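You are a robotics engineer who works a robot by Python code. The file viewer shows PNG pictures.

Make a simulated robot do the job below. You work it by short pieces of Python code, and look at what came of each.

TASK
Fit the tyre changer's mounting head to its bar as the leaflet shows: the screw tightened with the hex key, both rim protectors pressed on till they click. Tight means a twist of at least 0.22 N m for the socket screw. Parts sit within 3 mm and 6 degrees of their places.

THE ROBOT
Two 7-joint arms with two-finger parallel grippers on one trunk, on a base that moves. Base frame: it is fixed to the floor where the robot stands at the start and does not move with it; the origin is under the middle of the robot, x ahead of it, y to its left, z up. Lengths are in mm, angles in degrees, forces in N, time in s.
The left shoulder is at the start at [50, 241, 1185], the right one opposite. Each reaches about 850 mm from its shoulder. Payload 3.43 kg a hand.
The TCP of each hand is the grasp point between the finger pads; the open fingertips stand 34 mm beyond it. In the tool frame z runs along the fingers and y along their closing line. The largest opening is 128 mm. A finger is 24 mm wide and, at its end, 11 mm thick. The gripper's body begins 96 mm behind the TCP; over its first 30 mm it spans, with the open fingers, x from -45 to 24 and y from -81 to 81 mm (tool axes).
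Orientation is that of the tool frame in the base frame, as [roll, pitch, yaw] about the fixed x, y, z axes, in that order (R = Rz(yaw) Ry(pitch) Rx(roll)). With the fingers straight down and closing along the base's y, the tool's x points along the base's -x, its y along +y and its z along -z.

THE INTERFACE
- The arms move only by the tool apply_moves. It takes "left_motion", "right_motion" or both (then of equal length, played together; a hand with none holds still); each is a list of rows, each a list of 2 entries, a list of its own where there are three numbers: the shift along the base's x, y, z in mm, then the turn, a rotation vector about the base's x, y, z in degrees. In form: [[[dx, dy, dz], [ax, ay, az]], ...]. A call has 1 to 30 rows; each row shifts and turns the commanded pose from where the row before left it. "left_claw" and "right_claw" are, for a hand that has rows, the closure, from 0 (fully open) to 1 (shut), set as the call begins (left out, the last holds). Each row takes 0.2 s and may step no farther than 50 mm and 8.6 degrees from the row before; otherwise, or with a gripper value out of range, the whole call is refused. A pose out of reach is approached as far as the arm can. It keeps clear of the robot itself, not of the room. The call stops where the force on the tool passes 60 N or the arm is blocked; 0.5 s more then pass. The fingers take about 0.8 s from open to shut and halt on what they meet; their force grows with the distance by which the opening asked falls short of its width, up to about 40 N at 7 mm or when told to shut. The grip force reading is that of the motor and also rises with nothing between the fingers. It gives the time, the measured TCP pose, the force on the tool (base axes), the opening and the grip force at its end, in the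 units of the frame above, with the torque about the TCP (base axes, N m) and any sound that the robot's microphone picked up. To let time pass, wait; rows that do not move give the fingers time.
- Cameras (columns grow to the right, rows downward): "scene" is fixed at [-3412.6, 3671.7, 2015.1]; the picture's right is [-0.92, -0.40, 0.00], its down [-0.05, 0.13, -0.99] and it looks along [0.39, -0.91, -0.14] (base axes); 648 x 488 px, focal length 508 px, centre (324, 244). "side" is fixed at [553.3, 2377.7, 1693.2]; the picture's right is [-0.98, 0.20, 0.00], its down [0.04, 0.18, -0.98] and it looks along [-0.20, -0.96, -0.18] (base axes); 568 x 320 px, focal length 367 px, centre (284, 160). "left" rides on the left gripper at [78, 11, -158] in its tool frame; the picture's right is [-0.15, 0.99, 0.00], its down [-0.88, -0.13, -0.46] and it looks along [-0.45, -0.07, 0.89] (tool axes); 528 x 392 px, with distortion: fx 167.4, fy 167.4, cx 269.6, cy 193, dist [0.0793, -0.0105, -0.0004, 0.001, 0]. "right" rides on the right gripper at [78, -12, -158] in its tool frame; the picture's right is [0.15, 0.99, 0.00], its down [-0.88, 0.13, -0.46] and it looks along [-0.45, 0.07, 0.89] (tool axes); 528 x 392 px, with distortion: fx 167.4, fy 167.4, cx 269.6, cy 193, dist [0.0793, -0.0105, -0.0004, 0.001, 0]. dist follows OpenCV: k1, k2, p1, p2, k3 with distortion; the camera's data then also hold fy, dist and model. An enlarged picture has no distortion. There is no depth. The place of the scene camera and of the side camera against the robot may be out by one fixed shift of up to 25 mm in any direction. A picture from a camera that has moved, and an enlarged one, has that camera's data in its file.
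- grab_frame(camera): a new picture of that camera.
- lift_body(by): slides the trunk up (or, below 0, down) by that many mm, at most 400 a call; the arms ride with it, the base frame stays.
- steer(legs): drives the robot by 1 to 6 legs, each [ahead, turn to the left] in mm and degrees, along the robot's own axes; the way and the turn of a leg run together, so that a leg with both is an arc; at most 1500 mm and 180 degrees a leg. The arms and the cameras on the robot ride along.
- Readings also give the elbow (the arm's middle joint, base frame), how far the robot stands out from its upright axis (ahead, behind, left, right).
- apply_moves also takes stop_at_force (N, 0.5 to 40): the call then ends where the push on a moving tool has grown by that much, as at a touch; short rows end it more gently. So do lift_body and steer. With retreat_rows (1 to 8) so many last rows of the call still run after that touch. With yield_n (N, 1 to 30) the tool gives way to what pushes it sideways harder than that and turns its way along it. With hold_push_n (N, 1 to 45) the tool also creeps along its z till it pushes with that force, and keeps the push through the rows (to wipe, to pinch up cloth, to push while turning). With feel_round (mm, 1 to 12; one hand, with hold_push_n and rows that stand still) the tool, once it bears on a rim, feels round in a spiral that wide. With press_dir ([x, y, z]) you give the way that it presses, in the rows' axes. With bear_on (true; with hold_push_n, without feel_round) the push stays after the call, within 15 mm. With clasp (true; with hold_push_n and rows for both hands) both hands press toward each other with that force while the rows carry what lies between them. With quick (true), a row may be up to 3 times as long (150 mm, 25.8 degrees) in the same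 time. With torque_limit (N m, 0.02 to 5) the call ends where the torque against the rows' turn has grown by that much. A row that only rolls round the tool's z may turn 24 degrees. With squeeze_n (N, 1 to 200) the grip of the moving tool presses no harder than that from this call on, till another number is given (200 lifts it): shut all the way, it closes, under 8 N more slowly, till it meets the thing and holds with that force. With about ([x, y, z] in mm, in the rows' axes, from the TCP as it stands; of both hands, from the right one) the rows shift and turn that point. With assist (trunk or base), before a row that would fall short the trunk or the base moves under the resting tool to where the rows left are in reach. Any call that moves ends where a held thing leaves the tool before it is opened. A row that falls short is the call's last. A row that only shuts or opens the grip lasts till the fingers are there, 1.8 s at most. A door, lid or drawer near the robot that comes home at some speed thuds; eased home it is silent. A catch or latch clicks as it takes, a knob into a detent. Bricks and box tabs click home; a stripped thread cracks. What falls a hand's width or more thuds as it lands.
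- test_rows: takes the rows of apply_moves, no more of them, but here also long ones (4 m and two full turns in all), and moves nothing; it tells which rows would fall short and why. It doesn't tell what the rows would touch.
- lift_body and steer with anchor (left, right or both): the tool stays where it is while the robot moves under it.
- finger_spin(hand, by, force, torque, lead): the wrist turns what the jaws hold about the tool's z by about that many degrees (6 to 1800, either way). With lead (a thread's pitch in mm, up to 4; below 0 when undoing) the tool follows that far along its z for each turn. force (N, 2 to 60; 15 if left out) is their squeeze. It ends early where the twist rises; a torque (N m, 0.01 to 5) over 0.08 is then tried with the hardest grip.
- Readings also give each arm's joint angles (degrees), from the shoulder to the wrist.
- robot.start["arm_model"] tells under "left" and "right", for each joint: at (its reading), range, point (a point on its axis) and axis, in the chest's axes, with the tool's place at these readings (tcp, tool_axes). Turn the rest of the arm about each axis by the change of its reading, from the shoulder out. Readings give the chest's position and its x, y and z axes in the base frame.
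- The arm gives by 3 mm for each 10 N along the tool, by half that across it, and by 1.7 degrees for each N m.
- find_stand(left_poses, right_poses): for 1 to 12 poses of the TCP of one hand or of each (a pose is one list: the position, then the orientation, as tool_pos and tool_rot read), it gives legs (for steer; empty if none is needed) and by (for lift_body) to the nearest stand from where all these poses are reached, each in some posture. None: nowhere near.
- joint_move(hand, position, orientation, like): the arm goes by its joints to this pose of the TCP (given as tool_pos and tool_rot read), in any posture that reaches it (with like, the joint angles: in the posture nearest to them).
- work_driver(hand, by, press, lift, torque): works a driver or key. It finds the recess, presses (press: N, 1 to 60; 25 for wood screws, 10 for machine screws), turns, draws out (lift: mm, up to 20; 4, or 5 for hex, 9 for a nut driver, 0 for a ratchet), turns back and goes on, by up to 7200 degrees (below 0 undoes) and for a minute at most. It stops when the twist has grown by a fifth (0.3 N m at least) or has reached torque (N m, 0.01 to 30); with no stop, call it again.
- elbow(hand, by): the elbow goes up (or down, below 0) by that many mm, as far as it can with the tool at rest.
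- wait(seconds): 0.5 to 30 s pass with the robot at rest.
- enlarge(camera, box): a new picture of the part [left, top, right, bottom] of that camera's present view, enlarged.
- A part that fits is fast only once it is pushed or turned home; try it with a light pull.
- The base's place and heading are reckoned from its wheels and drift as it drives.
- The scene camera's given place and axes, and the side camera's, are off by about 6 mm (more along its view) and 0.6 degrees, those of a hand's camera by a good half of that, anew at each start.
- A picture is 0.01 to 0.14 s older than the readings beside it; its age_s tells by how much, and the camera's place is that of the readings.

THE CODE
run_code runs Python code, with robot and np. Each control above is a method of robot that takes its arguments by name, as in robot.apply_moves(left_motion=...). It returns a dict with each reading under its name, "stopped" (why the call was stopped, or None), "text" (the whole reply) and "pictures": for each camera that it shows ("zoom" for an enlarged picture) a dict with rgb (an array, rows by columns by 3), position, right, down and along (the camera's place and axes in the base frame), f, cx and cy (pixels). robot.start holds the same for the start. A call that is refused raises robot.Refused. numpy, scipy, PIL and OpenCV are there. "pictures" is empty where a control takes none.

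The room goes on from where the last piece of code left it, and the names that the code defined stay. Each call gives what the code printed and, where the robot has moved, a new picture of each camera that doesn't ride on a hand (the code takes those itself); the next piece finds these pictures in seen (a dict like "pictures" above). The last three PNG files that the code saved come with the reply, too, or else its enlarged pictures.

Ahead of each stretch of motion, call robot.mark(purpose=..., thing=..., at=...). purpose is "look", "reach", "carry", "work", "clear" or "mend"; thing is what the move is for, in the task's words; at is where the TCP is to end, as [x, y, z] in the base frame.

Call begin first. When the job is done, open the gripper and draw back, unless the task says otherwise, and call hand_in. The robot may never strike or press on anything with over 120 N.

Request:
begin()

```text
The code runs in /workdir/runs/start0.
clock: 0.0
left_tool_pos: [386.5, 210.8, 1149.7]
left_tool_rot: [-179.9, 0.0, -180.0]
left_contact_force: [0.6, 0.4, 0.6]
left_torque: [0.03, 0.01, 0.01]
left_opening: 128.0
left_gripper_force: 0.0
left_joint angles: [118.3, 48.3, -86.8, 107.6, 116.1, -106.7, 63.8]
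left_elbow: [242.6, 460.0, 1290.6]
right_tool_pos: [294.1, -78.9, 1148.3]
right_tool_rot: [-180.0, 0.1, 179.9]
right_contact_force: [0.3, 0.1, -0.7]
right_torque: [0.03, 0.0, 0.01]
right_opening: 128.1
right_gripper_force: 0.0
right_joint angles: [100.3, 22.7, -59.3, 116.9, -63.6, 115.2, -77.1]
right_elbow: [338.6, -346.7, 1249.0]
trunk travel left (down, up): [-357.0, 45.0]
robot x, y, heading: [1.8, 4.9, 0.3]
stands out: [432.0, 280.0, 522.0, 411.0]
chest position: [0.4, -0.6, 1184.7]
chest axes: [[1.0, 0.0, 0.0], [0.0, 1.0, 0.0], [0.0, 0.0, 1.0]]
at 0 s; pictures: scene, side
```

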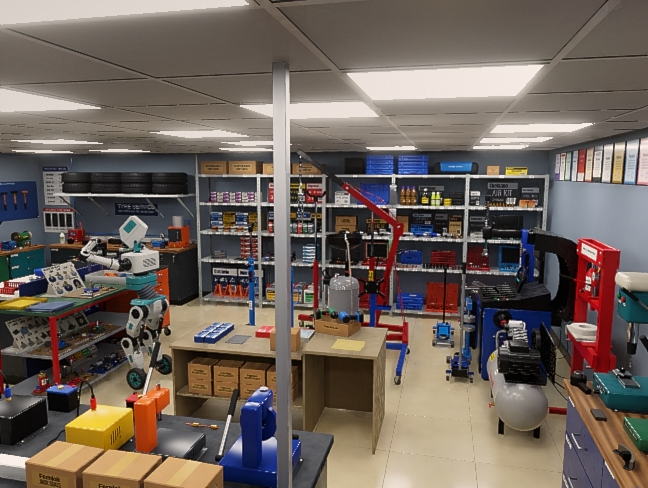

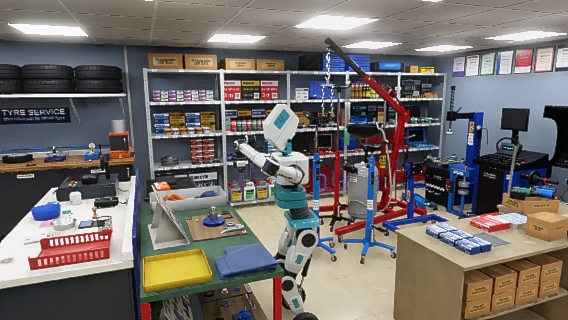

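```python
from PIL import Image
import json
def save(p,name,scale=1):
    im=Image.fromarray(p['rgb'])
    if scale!=1: im=im.resize((int(im.width*scale),int(im.height*scale)),Image.LANCZOS)
    im.save(name)
r=robot.enlarge(camera='side',box=[140,170,290,280]); print(r['text']); z=r['pictures']['zoom']; print({k:v for k,v in z.items() if k!='rgb'}, z['rgb'].shape)
save(z,'a.png')
L=robot.grab_frame(camera='left'); R=robot.grab_frame(camera='right')
print(L['text']); print(L['pictures'].keys())
save(L['pictures']['left'],'l.png',2); save(R['pictures']['right'],'r.png',2)
print({k:v for k,v in L['pictures']['left'].items() if k!='rgb'})
print(robot.start.keys()); print(robot.start['arm_model'])
```

```text
2.91 times; it has an f, cx and cy of its own
{'position': array([ 553.3, 2377.7, 1693.2]), 'right': array([-0.9792,  0.2031,  0.    ]), 'down': array([ 0.037 ,  0.1784, -0.9833]), 'along': array([-0.1997, -0.9628, -0.1822]), 'f': 1066.8, 'cx': 484.7, 'cy': -29.1, 'age_s': 0.032} (320, 568, 3)
taken
dict_keys(['left'])
{'position': array([ 310.3,  223.1, 1307.1]), 'right': array([1.443e-01, 9.895e-01, 3.000e-04]), 'down': array([ 0.8809, -0.1287,  0.4555]), 'along': array([ 0.4507, -0.0655, -0.8903]), 'f': 167.4, 'cx': 269.6, 'cy': 193.0, 'fy': 167.4, 'dist': array([ 0.0793, -0.0105, -0.0004,  0.001 ,  0.    ]), 'model': 'radial', 'age_s': 0.033}
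dict_keys(['stopped', 'text', 'clock', 'left_tool_pos', 'left_tool_rot', 'left_contact_force', 'left_torque', 'left_opening', 'left_gripper_force', 'left_joint angles', 'left_elbow', 'right_tool_pos', 'right_tool_rot', 'right_contact_force', 'right_torque', 'right_opening', 'right_gripper_force', 'right_joint angles', 'right_elbow', 'trunk travel left (down, up)', 'robot x, y, heading', 'stands out', 'chest position', 'chest axes', 'pictures', 'arm_model'])
{'left': {'at': [118.25, 48.34, -86.8, 107.59, 116.12, -106.7, 63.82], 'range': [[-66.0, 170.0], [-23.0, 147.0], [-147.0, 147.0], [2.0, 144.0], [-164.0, 164.0], [-115.0, 115.0], [-172.0, 172.0]], 'point': [[50.0, 176.7, 0.0], [50.0, 241.1, 0.0], [104.5, 310.6, 29.3], [244.1, 459.5, 105.6], [299.8, 387.3, 141.7], [386.4, 212.2, 200.5], [386.4, 212.1, 145.5]], 'axis': [[0.0, -1.0, 0.0], [-0.4733, 0.0, 0.8809], [-0.5855, -0.7471, -0.3146], [0.5094, -0.0371, -0.8598], [-0.4242, 0.8584, -0.2884], [-0.8965, -0.443, 0.0001], [-0.0004, 0.001, 1.0]], 'slides': [False, False, False, False, False, False, False], 'tcp': [386.5, 211.9, -35.5], 'tool_axes': [[-1.0, -0.002, -0.0004], [-0.002, 1.0, -0.001], [0.0004, -0.001, -1.0]]}, 'right': {'at': [100.35, 22.69, -59.3, 116.91, -63.63, 115.16, -77.14], 'range': [[-66.0, 170.0], [-23.0, 147.0], [-147.0, 147.0], [2.0, 144.0], [-164.0, 164.0], [-115.0, 115.0], [-172.0, 172.0]], 'point': [[50.0, -176.8, 0.0], [50.0, -241.2, 0.0], [134.4, -277.0, 15.4], [336.0, -344.9, 62.6], [335.0, -259.9, 111.5], [293.9, -80.0, 198.4], [293.9, -79.9, 143.4]], 'axis': [[0.0, -1.0, 0.0], [0.1796, 0.0, -0.9837], [0.9076, -0.3858, 0.1657], [-0.3482, -0.471, 0.8105], [-0.2015, 0.882, 0.426], [-0.9749, -0.2227, -0.0002], [0.0, 0.0009, -1.0]], 'slides': [False, False, False, False, False, False, False], 'tcp':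 [293.9, -79.8, -37.6], 'tool_axes': [[-1.0, -0.0002, 0.0], [-0.0002, 1.0, 0.0009], [0.0, 0.0009, -1.0]]}}
at 0 s; pictures: a.png, l.png, r.png
```

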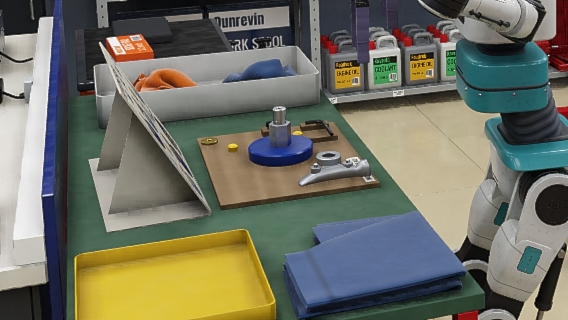

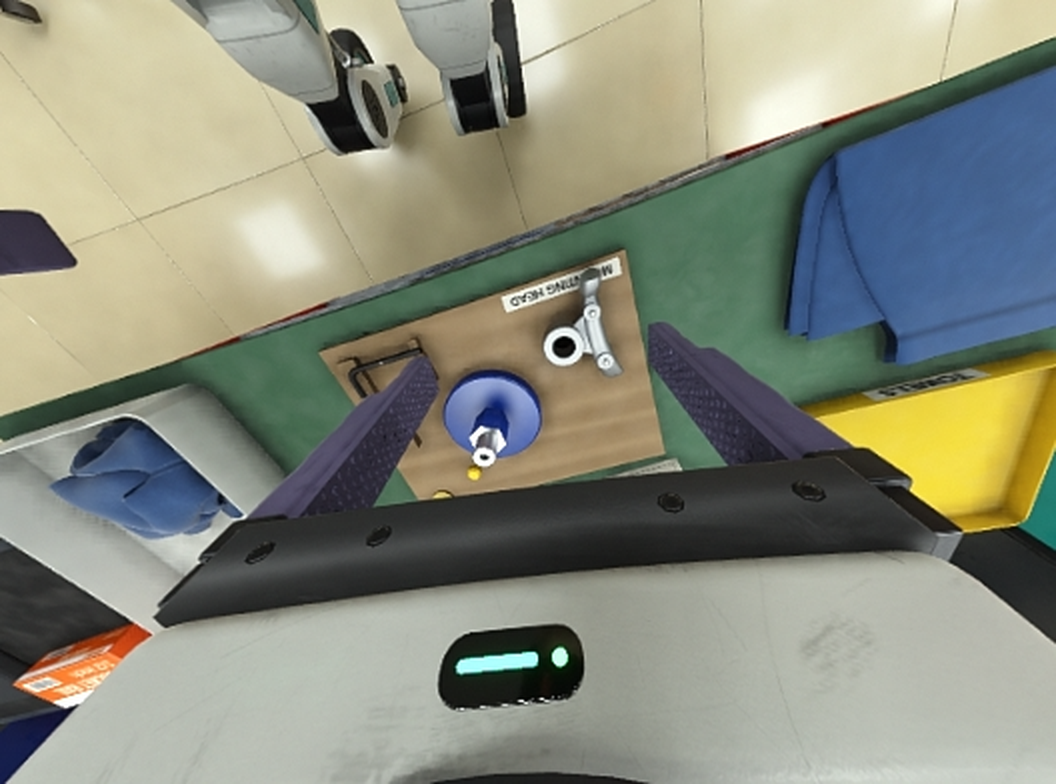

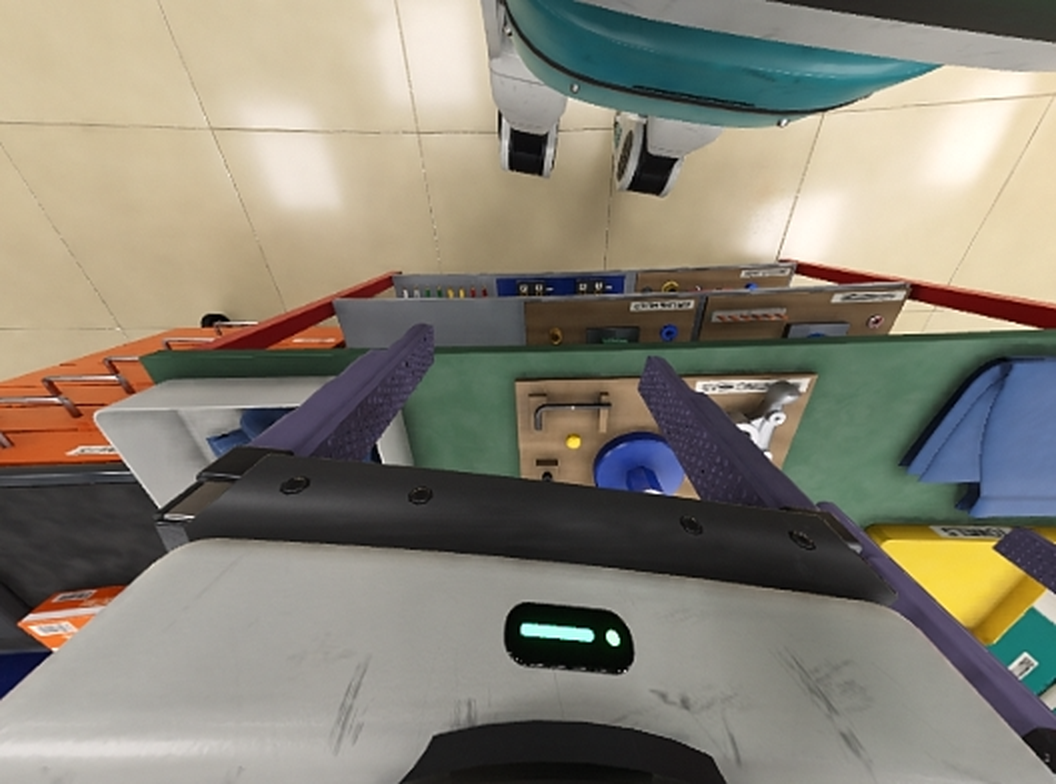

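```python
def zoom(cam,box,name=None,scale=2):
    r=robot.enlarge(camera=cam,box=box); z=r['pictures']['zoom']
    if name: save(z,name,scale)
    return z
z1=zoom('scene',[25,250,115,315],'a.png')
z2=zoom('side',[180,195,260,245],'b.png')
z3=zoom('left',[150,115,340,255],'c.png')
for z in (z1,z2,z3): print({k:v for k,v in z.items() if k!='rgb'}, z['rgb'].shape)
```

```text
{'position': array([-3412.6,  3671.7,  2015.1]), 'right': array([-0.9184, -0.3957,  0.    ]), 'down': array([-0.0544,  0.1262, -0.9905]), 'along': array([ 0.3919, -0.9097, -0.1374]), 'f': 3654.8, 'cx': 2152.8, 'cy': -33.2, 'age_s': 0.022} (488, 648, 3)
{'position': array([ 553.3, 2377.7, 1693.2]), 'right': array([-0.9792,  0.2031,  0.    ]), 'down': array([ 0.037 ,  0.1784, -0.9833]), 'along': array([-0.1997, -0.9628, -0.1822]), 'f': 2347.0, 'cx': 693.6, 'cy': -224.0, 'age_s': 0.032} (320, 568, 3)
{'position': array([ 310.3,  223.1, 1307.1]), 'right': array([1.443e-01, 9.895e-01, 3.000e-04]), 'down': array([ 0.8809, -0.1287,  0.4555]), 'along': array([ 0.4507, -0.0655, -0.8903]), 'f': 476.6, 'cx': 329.8, 'cy': 218.0, 'age_s': 0.033} (393, 528, 3)
at 0 s; pictures: a.png, b.png, c.png
```

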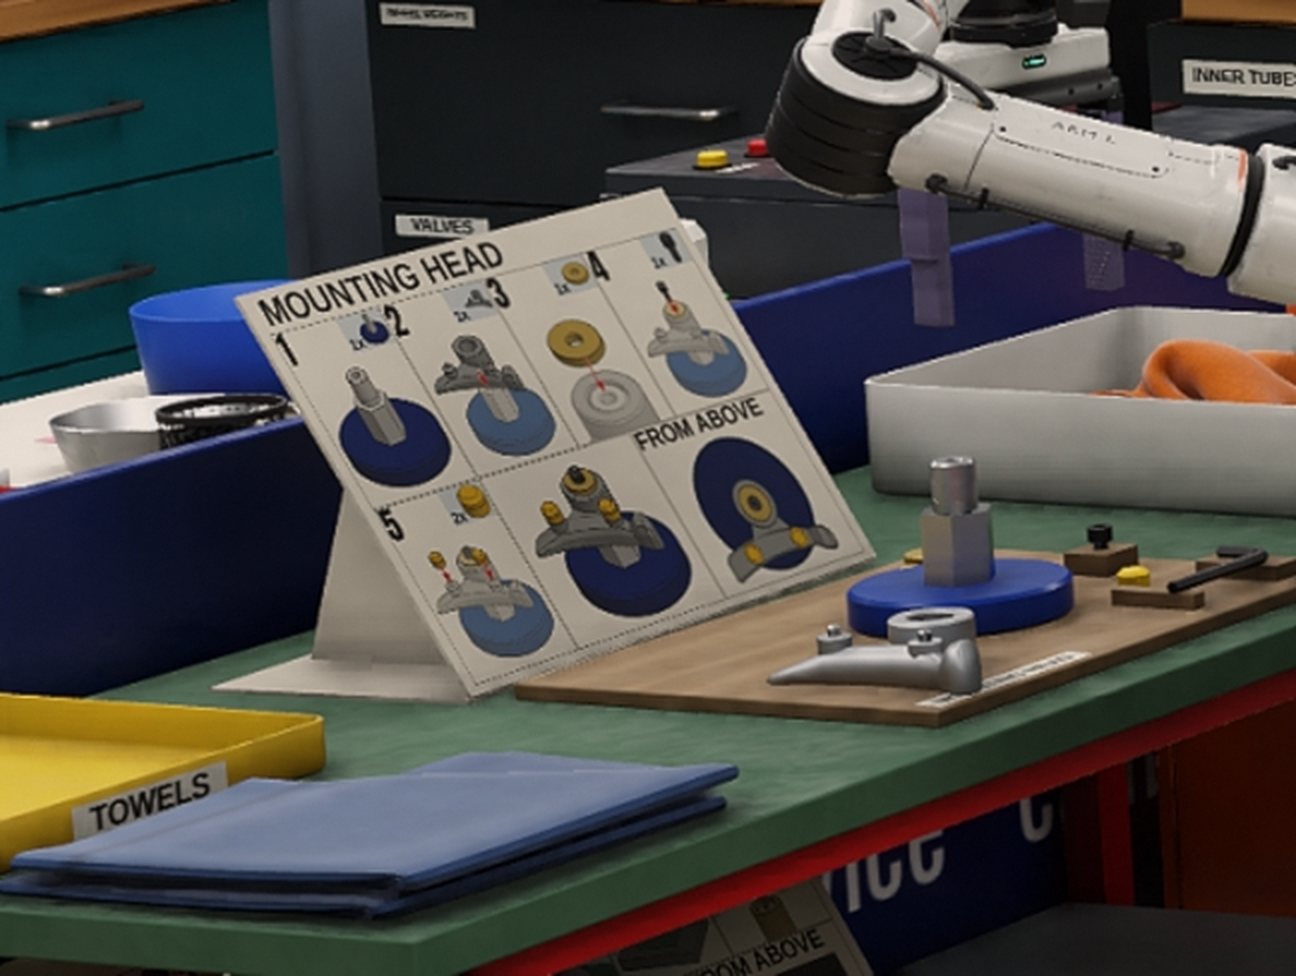

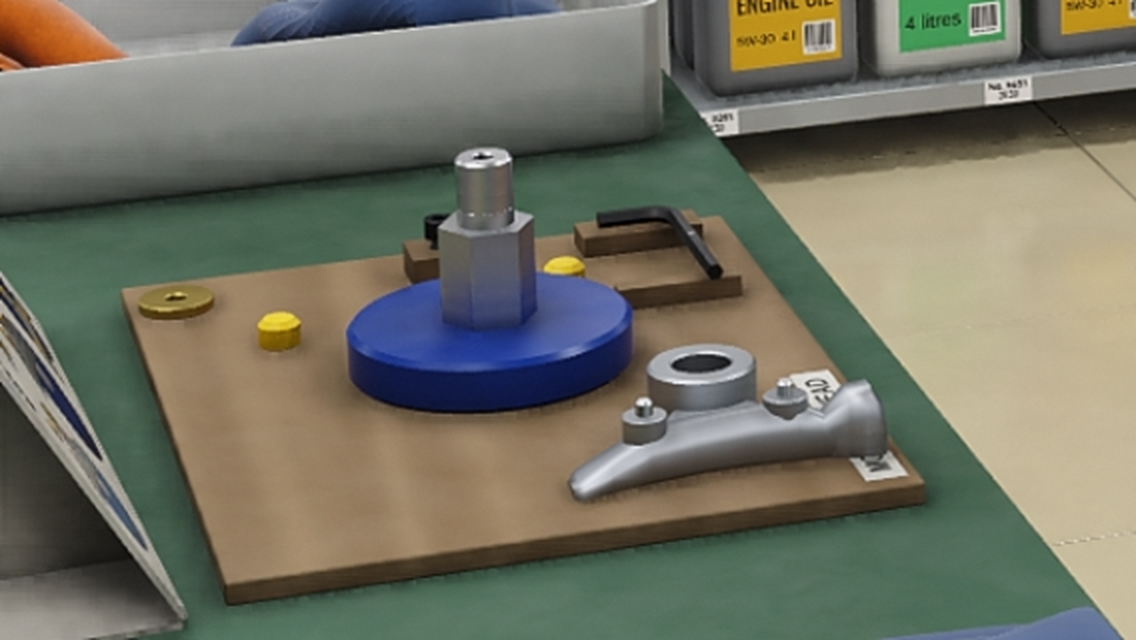

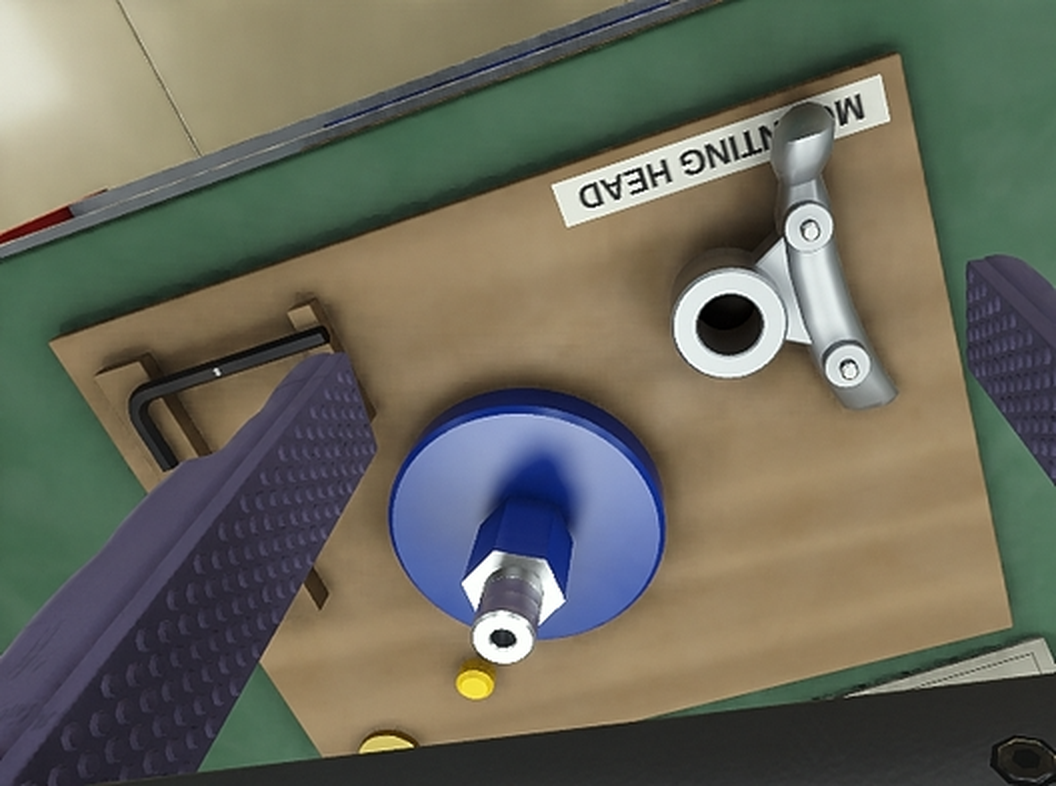

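```python
import cv2
def avgzoom(cam,box,n=4):
    zs=[zoom(cam,box) for i in range(n)]
    z=dict(zs[0]); z['rgb']=np.mean([q['rgb'].astype(float) for q in zs],axis=0).astype(np.uint8)
    return z
za=avgzoom('scene',[40,260,88,300],4)
save(za,'a.png',2)
print({k:v for k,v in za.items() if k!='rgb'})
zb=avgzoom('scene',[72,275,118,302],4); save(zb,'b.png',2)
zc=zoom('right',[250,175,420,260],'c.png')
print({k:v for k,v in zc.items() if k!='rgb'})
```

```text
{'position': array([-3412.6,  3671.7,  2015.1]), 'right': array([-0.9184, -0.3957,  0.    ]), 'down': array([-0.0544,  0.1262, -0.9905]), 'along': array([ 0.3919, -0.9097, -0.1374]), 'f': 6192.8, 'cx': 3496.0, 'cy': -195.2, 'age_s': 0.022}
{'position': array([ 215.6,  -91.5, 1307. ]), 'right': array([-1.471e-01,  9.891e-01,  6.000e-04]), 'down': array([0.8801, 0.1306, 0.4564]), 'along': array([ 0.4514,  0.0677, -0.8898]), 'f': 545.2, 'cx': 63.7, 'cy': 117.7, 'age_s': 0.056}
at 0 s; pictures: a.png, b.png, c.png
```

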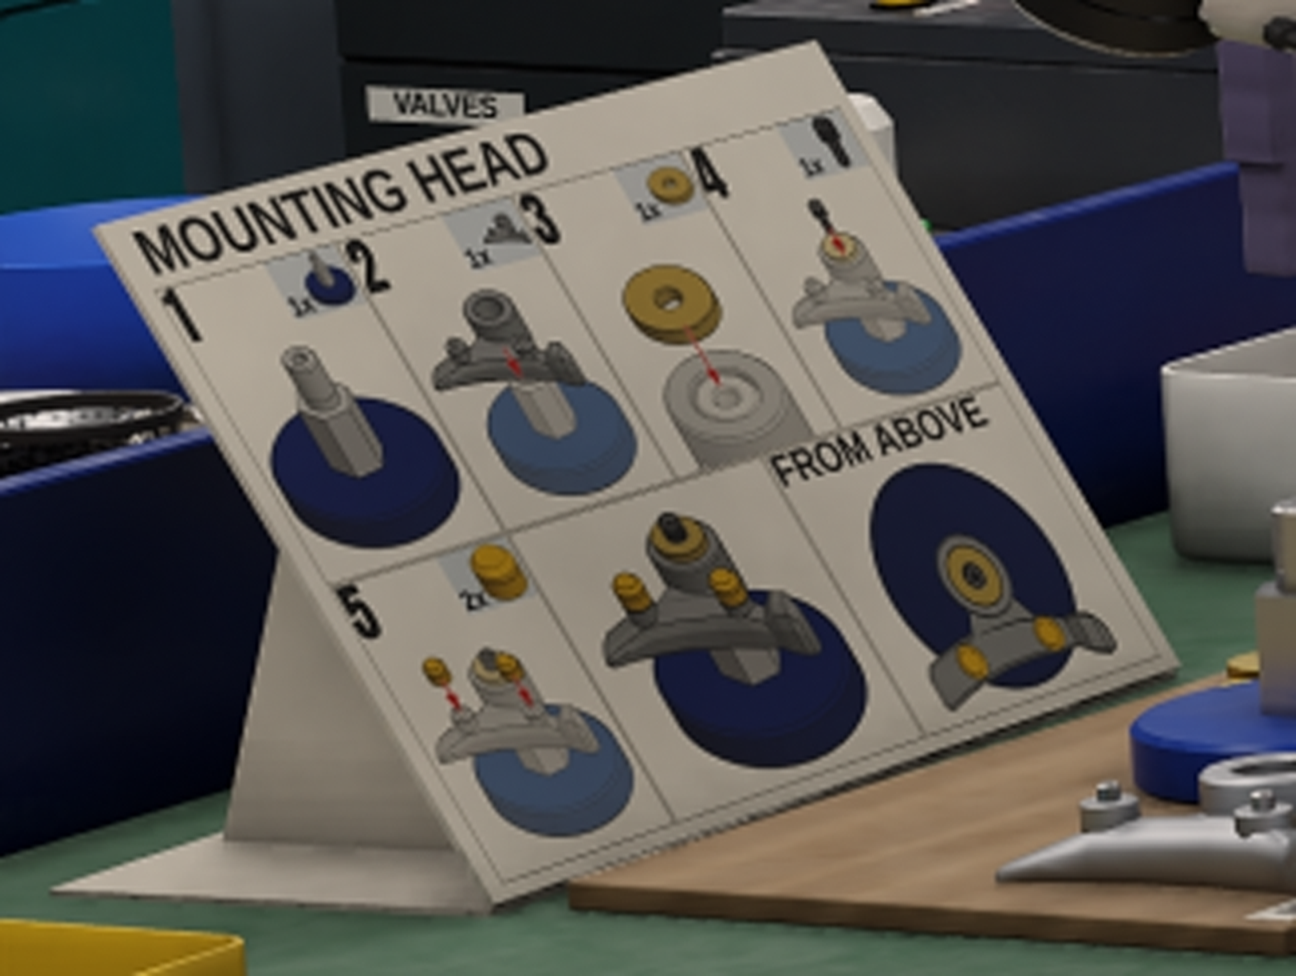

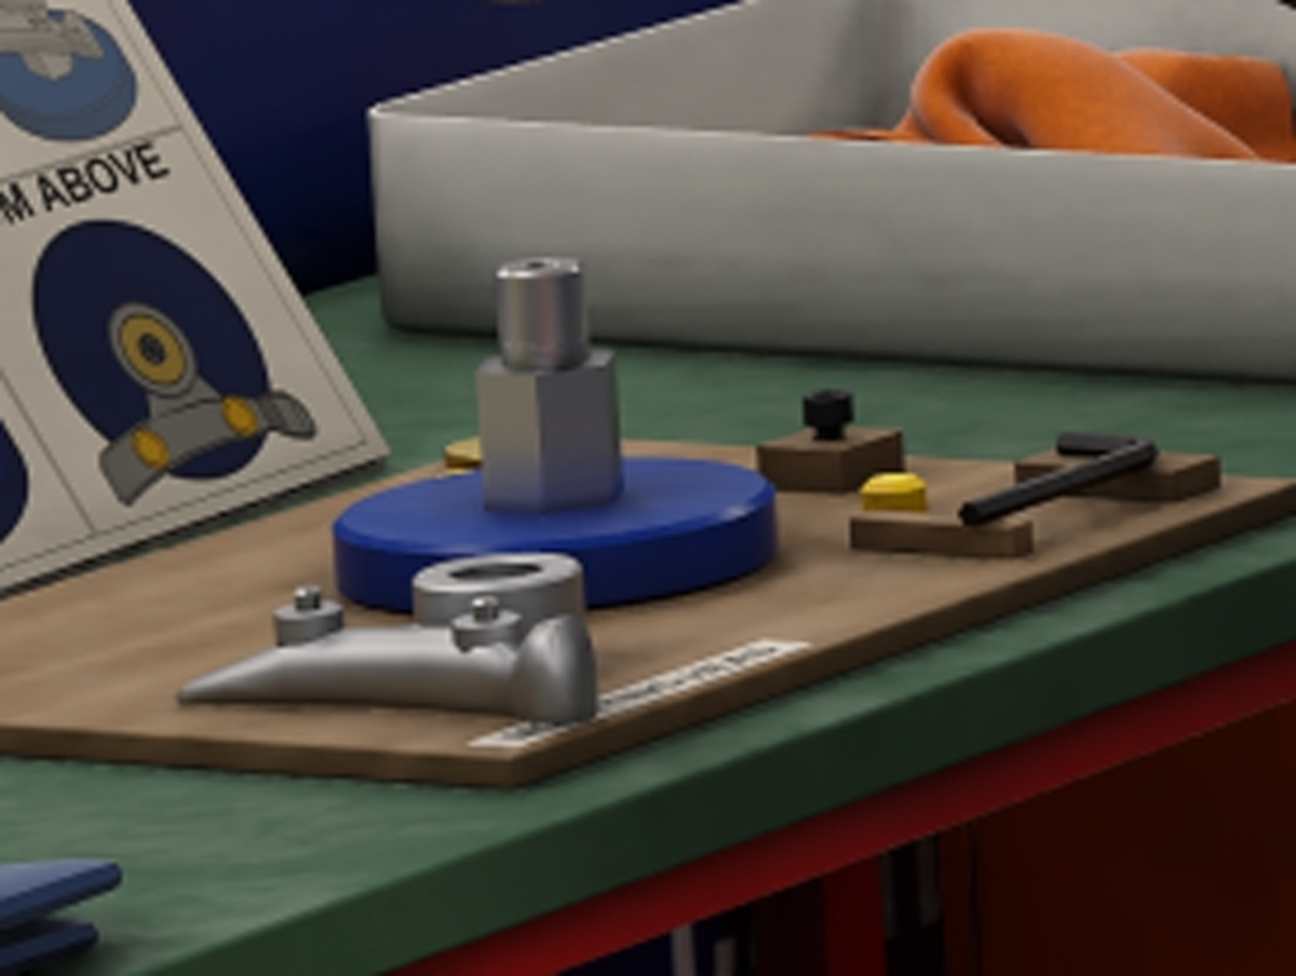

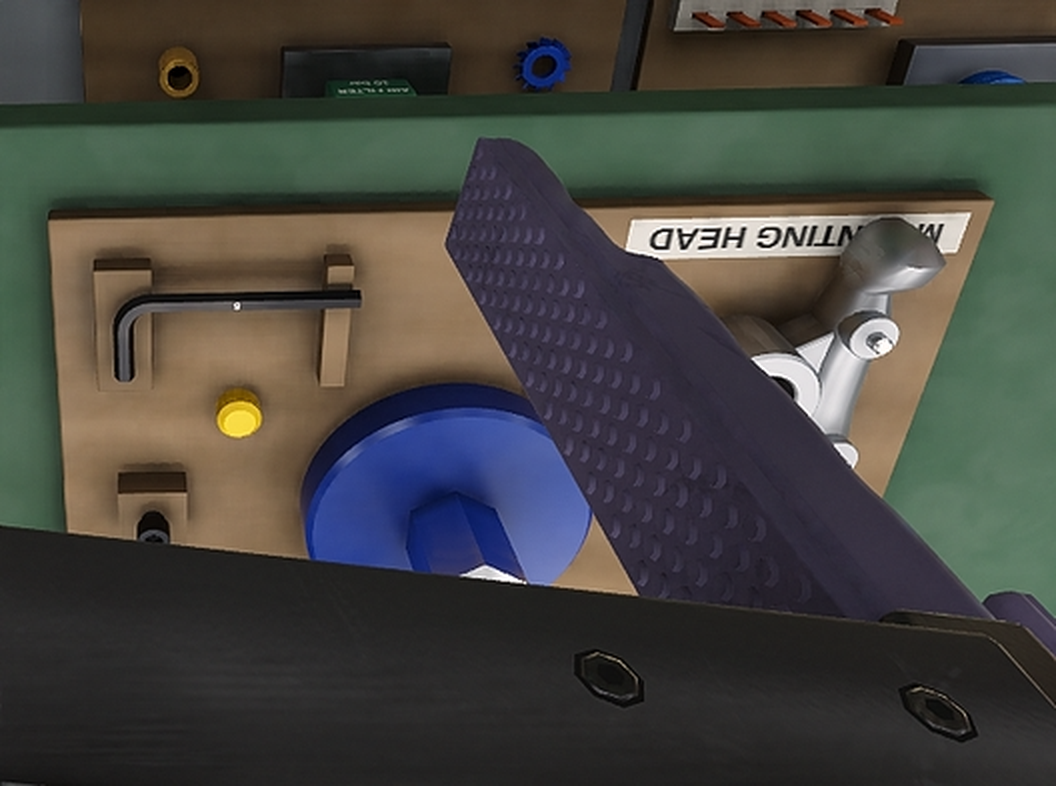

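```python
from scipy.spatial.transform import Rotation as Rot
np.set_printoptions(precision=2,suppress=True)
def ray(p,u,v):
    d=p['along']+p['right']*(u-p['cx'])/p['f']+p['down']*(v-p['cy'])/p['f']
    return np.array(p['position'],float), d/np.linalg.norm(d)
def onz(p,u,v,z):
    o,d=ray(p,u,v); return o+d*(z-o[2])/d[2]
def proj(p,X):
    X=np.asarray(X,float)-p['position']; zz=X@p['along']
    x=X@p['right']/zz; y=X@p['down']/zz
    if 'dist' in p:
        k1,k2,p1,p2,k3=p['dist']; r2=x*x+y*y; g=1+k1*r2+k2*r2**2+k3*r2**3
        x,y=x*g+2*p1*x*y+p2*(r2+2*x*x), y*g+p1*(r2+2*y*y)+2*p2*x*y
    return np.stack([p['cx']+p['f']*x,p['cy']+p['f']*y],-1)
def tri(obs,s=2):
    A=np.zeros((3,3));b=np.zeros(3);rs=[]
    for p,u,v in obs:
        o,d=ray(p,u/s,v/s); M=np.eye(3)-np.outer(d,d); A+=M;b+=M@o; rs.append((o,M))
    X=np.linalg.solve(A,b)
    return X,[round(float(np.linalg.norm(M@(X-o))),1) for o,M in rs]
src=np.float32([[93,229],[817,40],[1181,666],[495,905]])/2
dst=np.float32([[0,0],[1400,0],[1400,1000],[0,1000]])
H=cv2.getPerspectiveTransform(src,dst)
Image.fromarray(cv2.warpPerspective(za['rgb'],H,(1400,1000),flags=cv2.INTER_CUBIC)).save('a.png')
pts={'near right corner':[(z3,50,343),(zc,49,218),(z2,720,216)],
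'near left corner':[(z3,900,55),(zc,994,200),(z2,925,484)],
'key mark':[(z3,217,372),(zc,237,306)],
'stud near':[(z3,810,231),(zc,881,346),(z2,785,381)],
'key end':[(z3,328,335),(zc,361,299),(z2,716,272)],
}
for k,o in pts.items(): print(k,tri(o[:2]), tri(o) if len(o)>2 else '')
print('bar top',tri([(z3,503,637),(z2,484,156)]))
print('far left',tri([(z3,1012,627),(z2,225,585)]))
print('head hole',tri([(z3,729,323),(z2,702,361)]))
print('stud far',tri([(z3,849,370),(z2,644,401)]))
print('prot far',tri([(z3,475,685),(z2,279,318)]))
```

```text
near right corner (array([434.96, -94.69, 872.22]), [2.1, 2.1]) (array([425.45, -91.27, 877.23]), [9.8, 5.1, 14.1])
near left corner (array([364.54, 319.47, 869.41]), [0.9, 0.9]) (array([357.25, 317.61, 873.92]), [7.5, 5.3, 12.5])
key mark (array([454.16,  -7.52, 894.32]), [1.6, 1.6]) 
stud near (array([424.6 , 271.17, 907.02]), [0.7, 0.7]) (array([416.32, 269.1 , 912.2 ]), [7.3, 5.5, 12.0])
key end (array([445.49,  47.38, 889.1 ]), [1.6, 1.6]) (array([436.13,  48.65, 893.56]), [9.1, 5.6, 13.8])
bar top (array([544.87, 124.49, 988.84]), [8.9, 8.9])
far left (array([664.9 , 370.66, 877.63]), [8.8, 8.8])
head hole (array([449.54, 233.73, 912.96]), [9.2, 9.2])
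stud far (array([478.93, 283.88, 914.16]), [9.0, 9.0])
prot far (array([647.66,  71.92, 895.01]), [8.9, 8.9])
at 0 s; pictures: a.png
```

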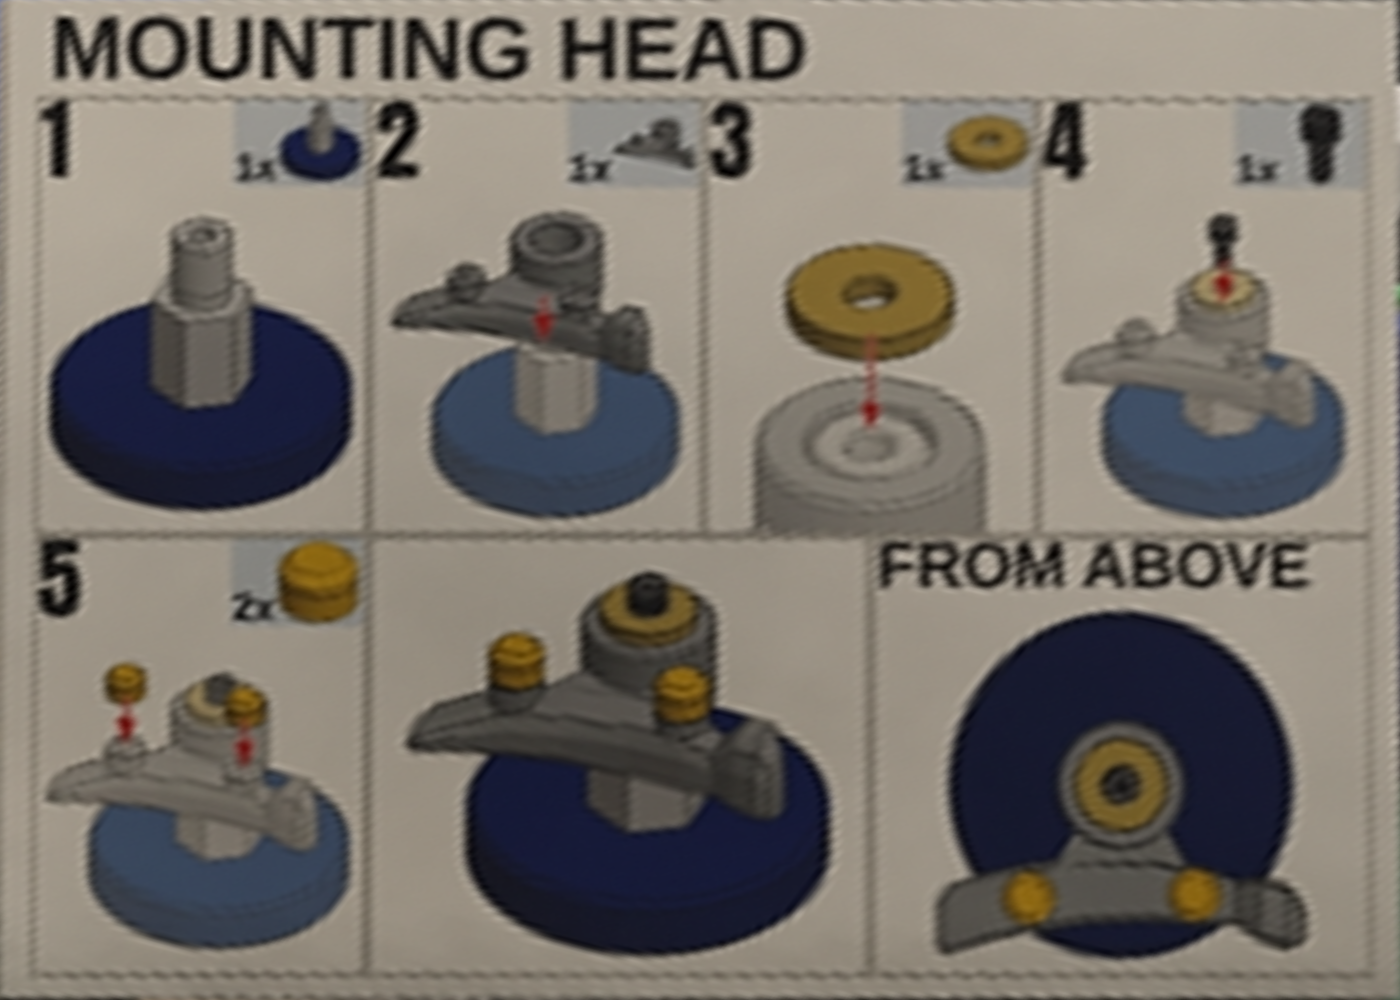

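```python
from PIL import ImageDraw
import pickle
ST=dict(robot.start)
def pose(h,st=None):
    st=st or ST
    return np.array(st[h+'_tool_pos'],float), Rot.from_euler('xyz',st[h+'_tool_rot'],degrees=True).as_matrix()
def zoomat(cam,X,k=6,n=2):
    p=robot.grab_frame(camera=cam)['pictures'][cam]
    Hh,W=p['rgb'].shape[:2]
    u,v=proj(p,X); w,h=W/k,Hh/k
    u=min(max(u,w/2),W-w/2); v=min(max(v,h/2),Hh-h/2)
    z=avgzoom(cam,[int(round(u-w/2)),int(round(v-h/2)),int(round(u+w/2)),int(round(v+h/2))],n)
    z['cam']=cam
    if cam in('left','right'): z['tool']=pose(cam); z['open']=ST[cam+'_opening']
    return z
def sheet(ps,name,cols=2,scale=1.5):
    ims=[Image.fromarray(p['rgb']) if isinstance(p,dict) else p for p in ps]
    ims=[im.resize((int(im.width*scale),int(im.height*scale)),Image.BICUBIC) for im in ims]
    w=max(i.width for i in ims);h=max(i.height for i in ims)
    S=Image.new('RGB',(w*cols,h*((len(ims)+cols-1)//cols)))
    for i,im in enumerate(ims): S.paste(im,((i%cols)*w,(i//cols)*h))
    S.save(name)
P={}
P['L0head']=zoomat('left',[440,255,905]);P['L0bar']=zoomat('left',[550,125,950]);P['L0key']=zoomat('left',[455,0,890]);P['L0prot']=zoomat('left',[660,70,880])
P['R0key']=zoomat('right',[490,0,885]);P['R0head']=zoomat('right',[410,260,890])
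for h in('left','right'):
    t,Rm=pose(h)
    for s in(-1,1): P[h[0].upper()+'0f%d'%s]=zoomat(h,t+Rm@np.array([0,s*64,20]))
sheet([P[k] for k in('L0head','L0bar','R0key','L0prot')],'a.png')
sheet([P[k] for k in('L0f-1','L0f1','R0f-1','R0f1')],'b.png')
for k in P: print(k,P[k]['f'],P[k]['cx'],P[k]['cy'],P[k]['position'],P[k]['rgb'].shape)
for k in('L0f-1','L0f1','R0f-1','R0f1'):
    t,Rm=P[k]['tool']; s=int(k[3:]); print(k,[proj(P[k],t+Rm@np.array([x,s*64,34]))*1.5 for x in(-12,0,12)])
g=robot.grab_frame(camera='left'); print(g.keys())
```

```text
L0head 1013.0 142.8 372.7 [ 310.3  223.1 1307.1] (393, 528, 3)
L0bar 1013.9 410.6 55.4 [ 310.3  223.1 1307.1] (393, 528, 3)
L0key 1017.5 710.9 271.3 [ 310.3  223.1 1307.1] (393, 528, 3)
L0prot 1010.4 451.6 -47.7 [ 310.3  223.1 1307.1] (393, 528, 3)
R0key 1012.1 166.6 73.7 [ 215.6  -91.5 1307. ] (393, 528, 3)
R0head 1029.6 -408.4 139.1 [ 215.6  -91.5 1307. ] (393, 528, 3)
L0f-1 1015.1 593.8 217.2 [ 310.3  223.1 1307.1] (393, 528, 3)
L0f1 1018.7 -64.9 307.7 [ 310.3  223.1 1307.1] (393, 528, 3)
R0f-1 1001.0 589.2 296.9 [ 215.6  -91.5 1307. ] (393, 528, 3)
R0f1 999.9 -53.4 208.1 [ 215.6  -91.5 1307. ] (393, 528, 3)
L0f-1 [array([445.44, 328.57]), array([421.38, 251.87]), array([396.04, 171.1 ])]
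L0f1 [array([373.67, 342.01]), array([373.18, 258.62]), array([372.67, 170.63])]
R0f-1 [array([421.53, 337.11]), array([422.45, 256.22]), array([423.42, 170.93])]
R0f1 [array([349.33, 324.99]), array([372.88, 250.6 ]), array([397.66, 172.34])]
dict_keys(['stopped', 'text', 'taken', 'pictures'])
at 0 s; pictures: a.png, b.png
```

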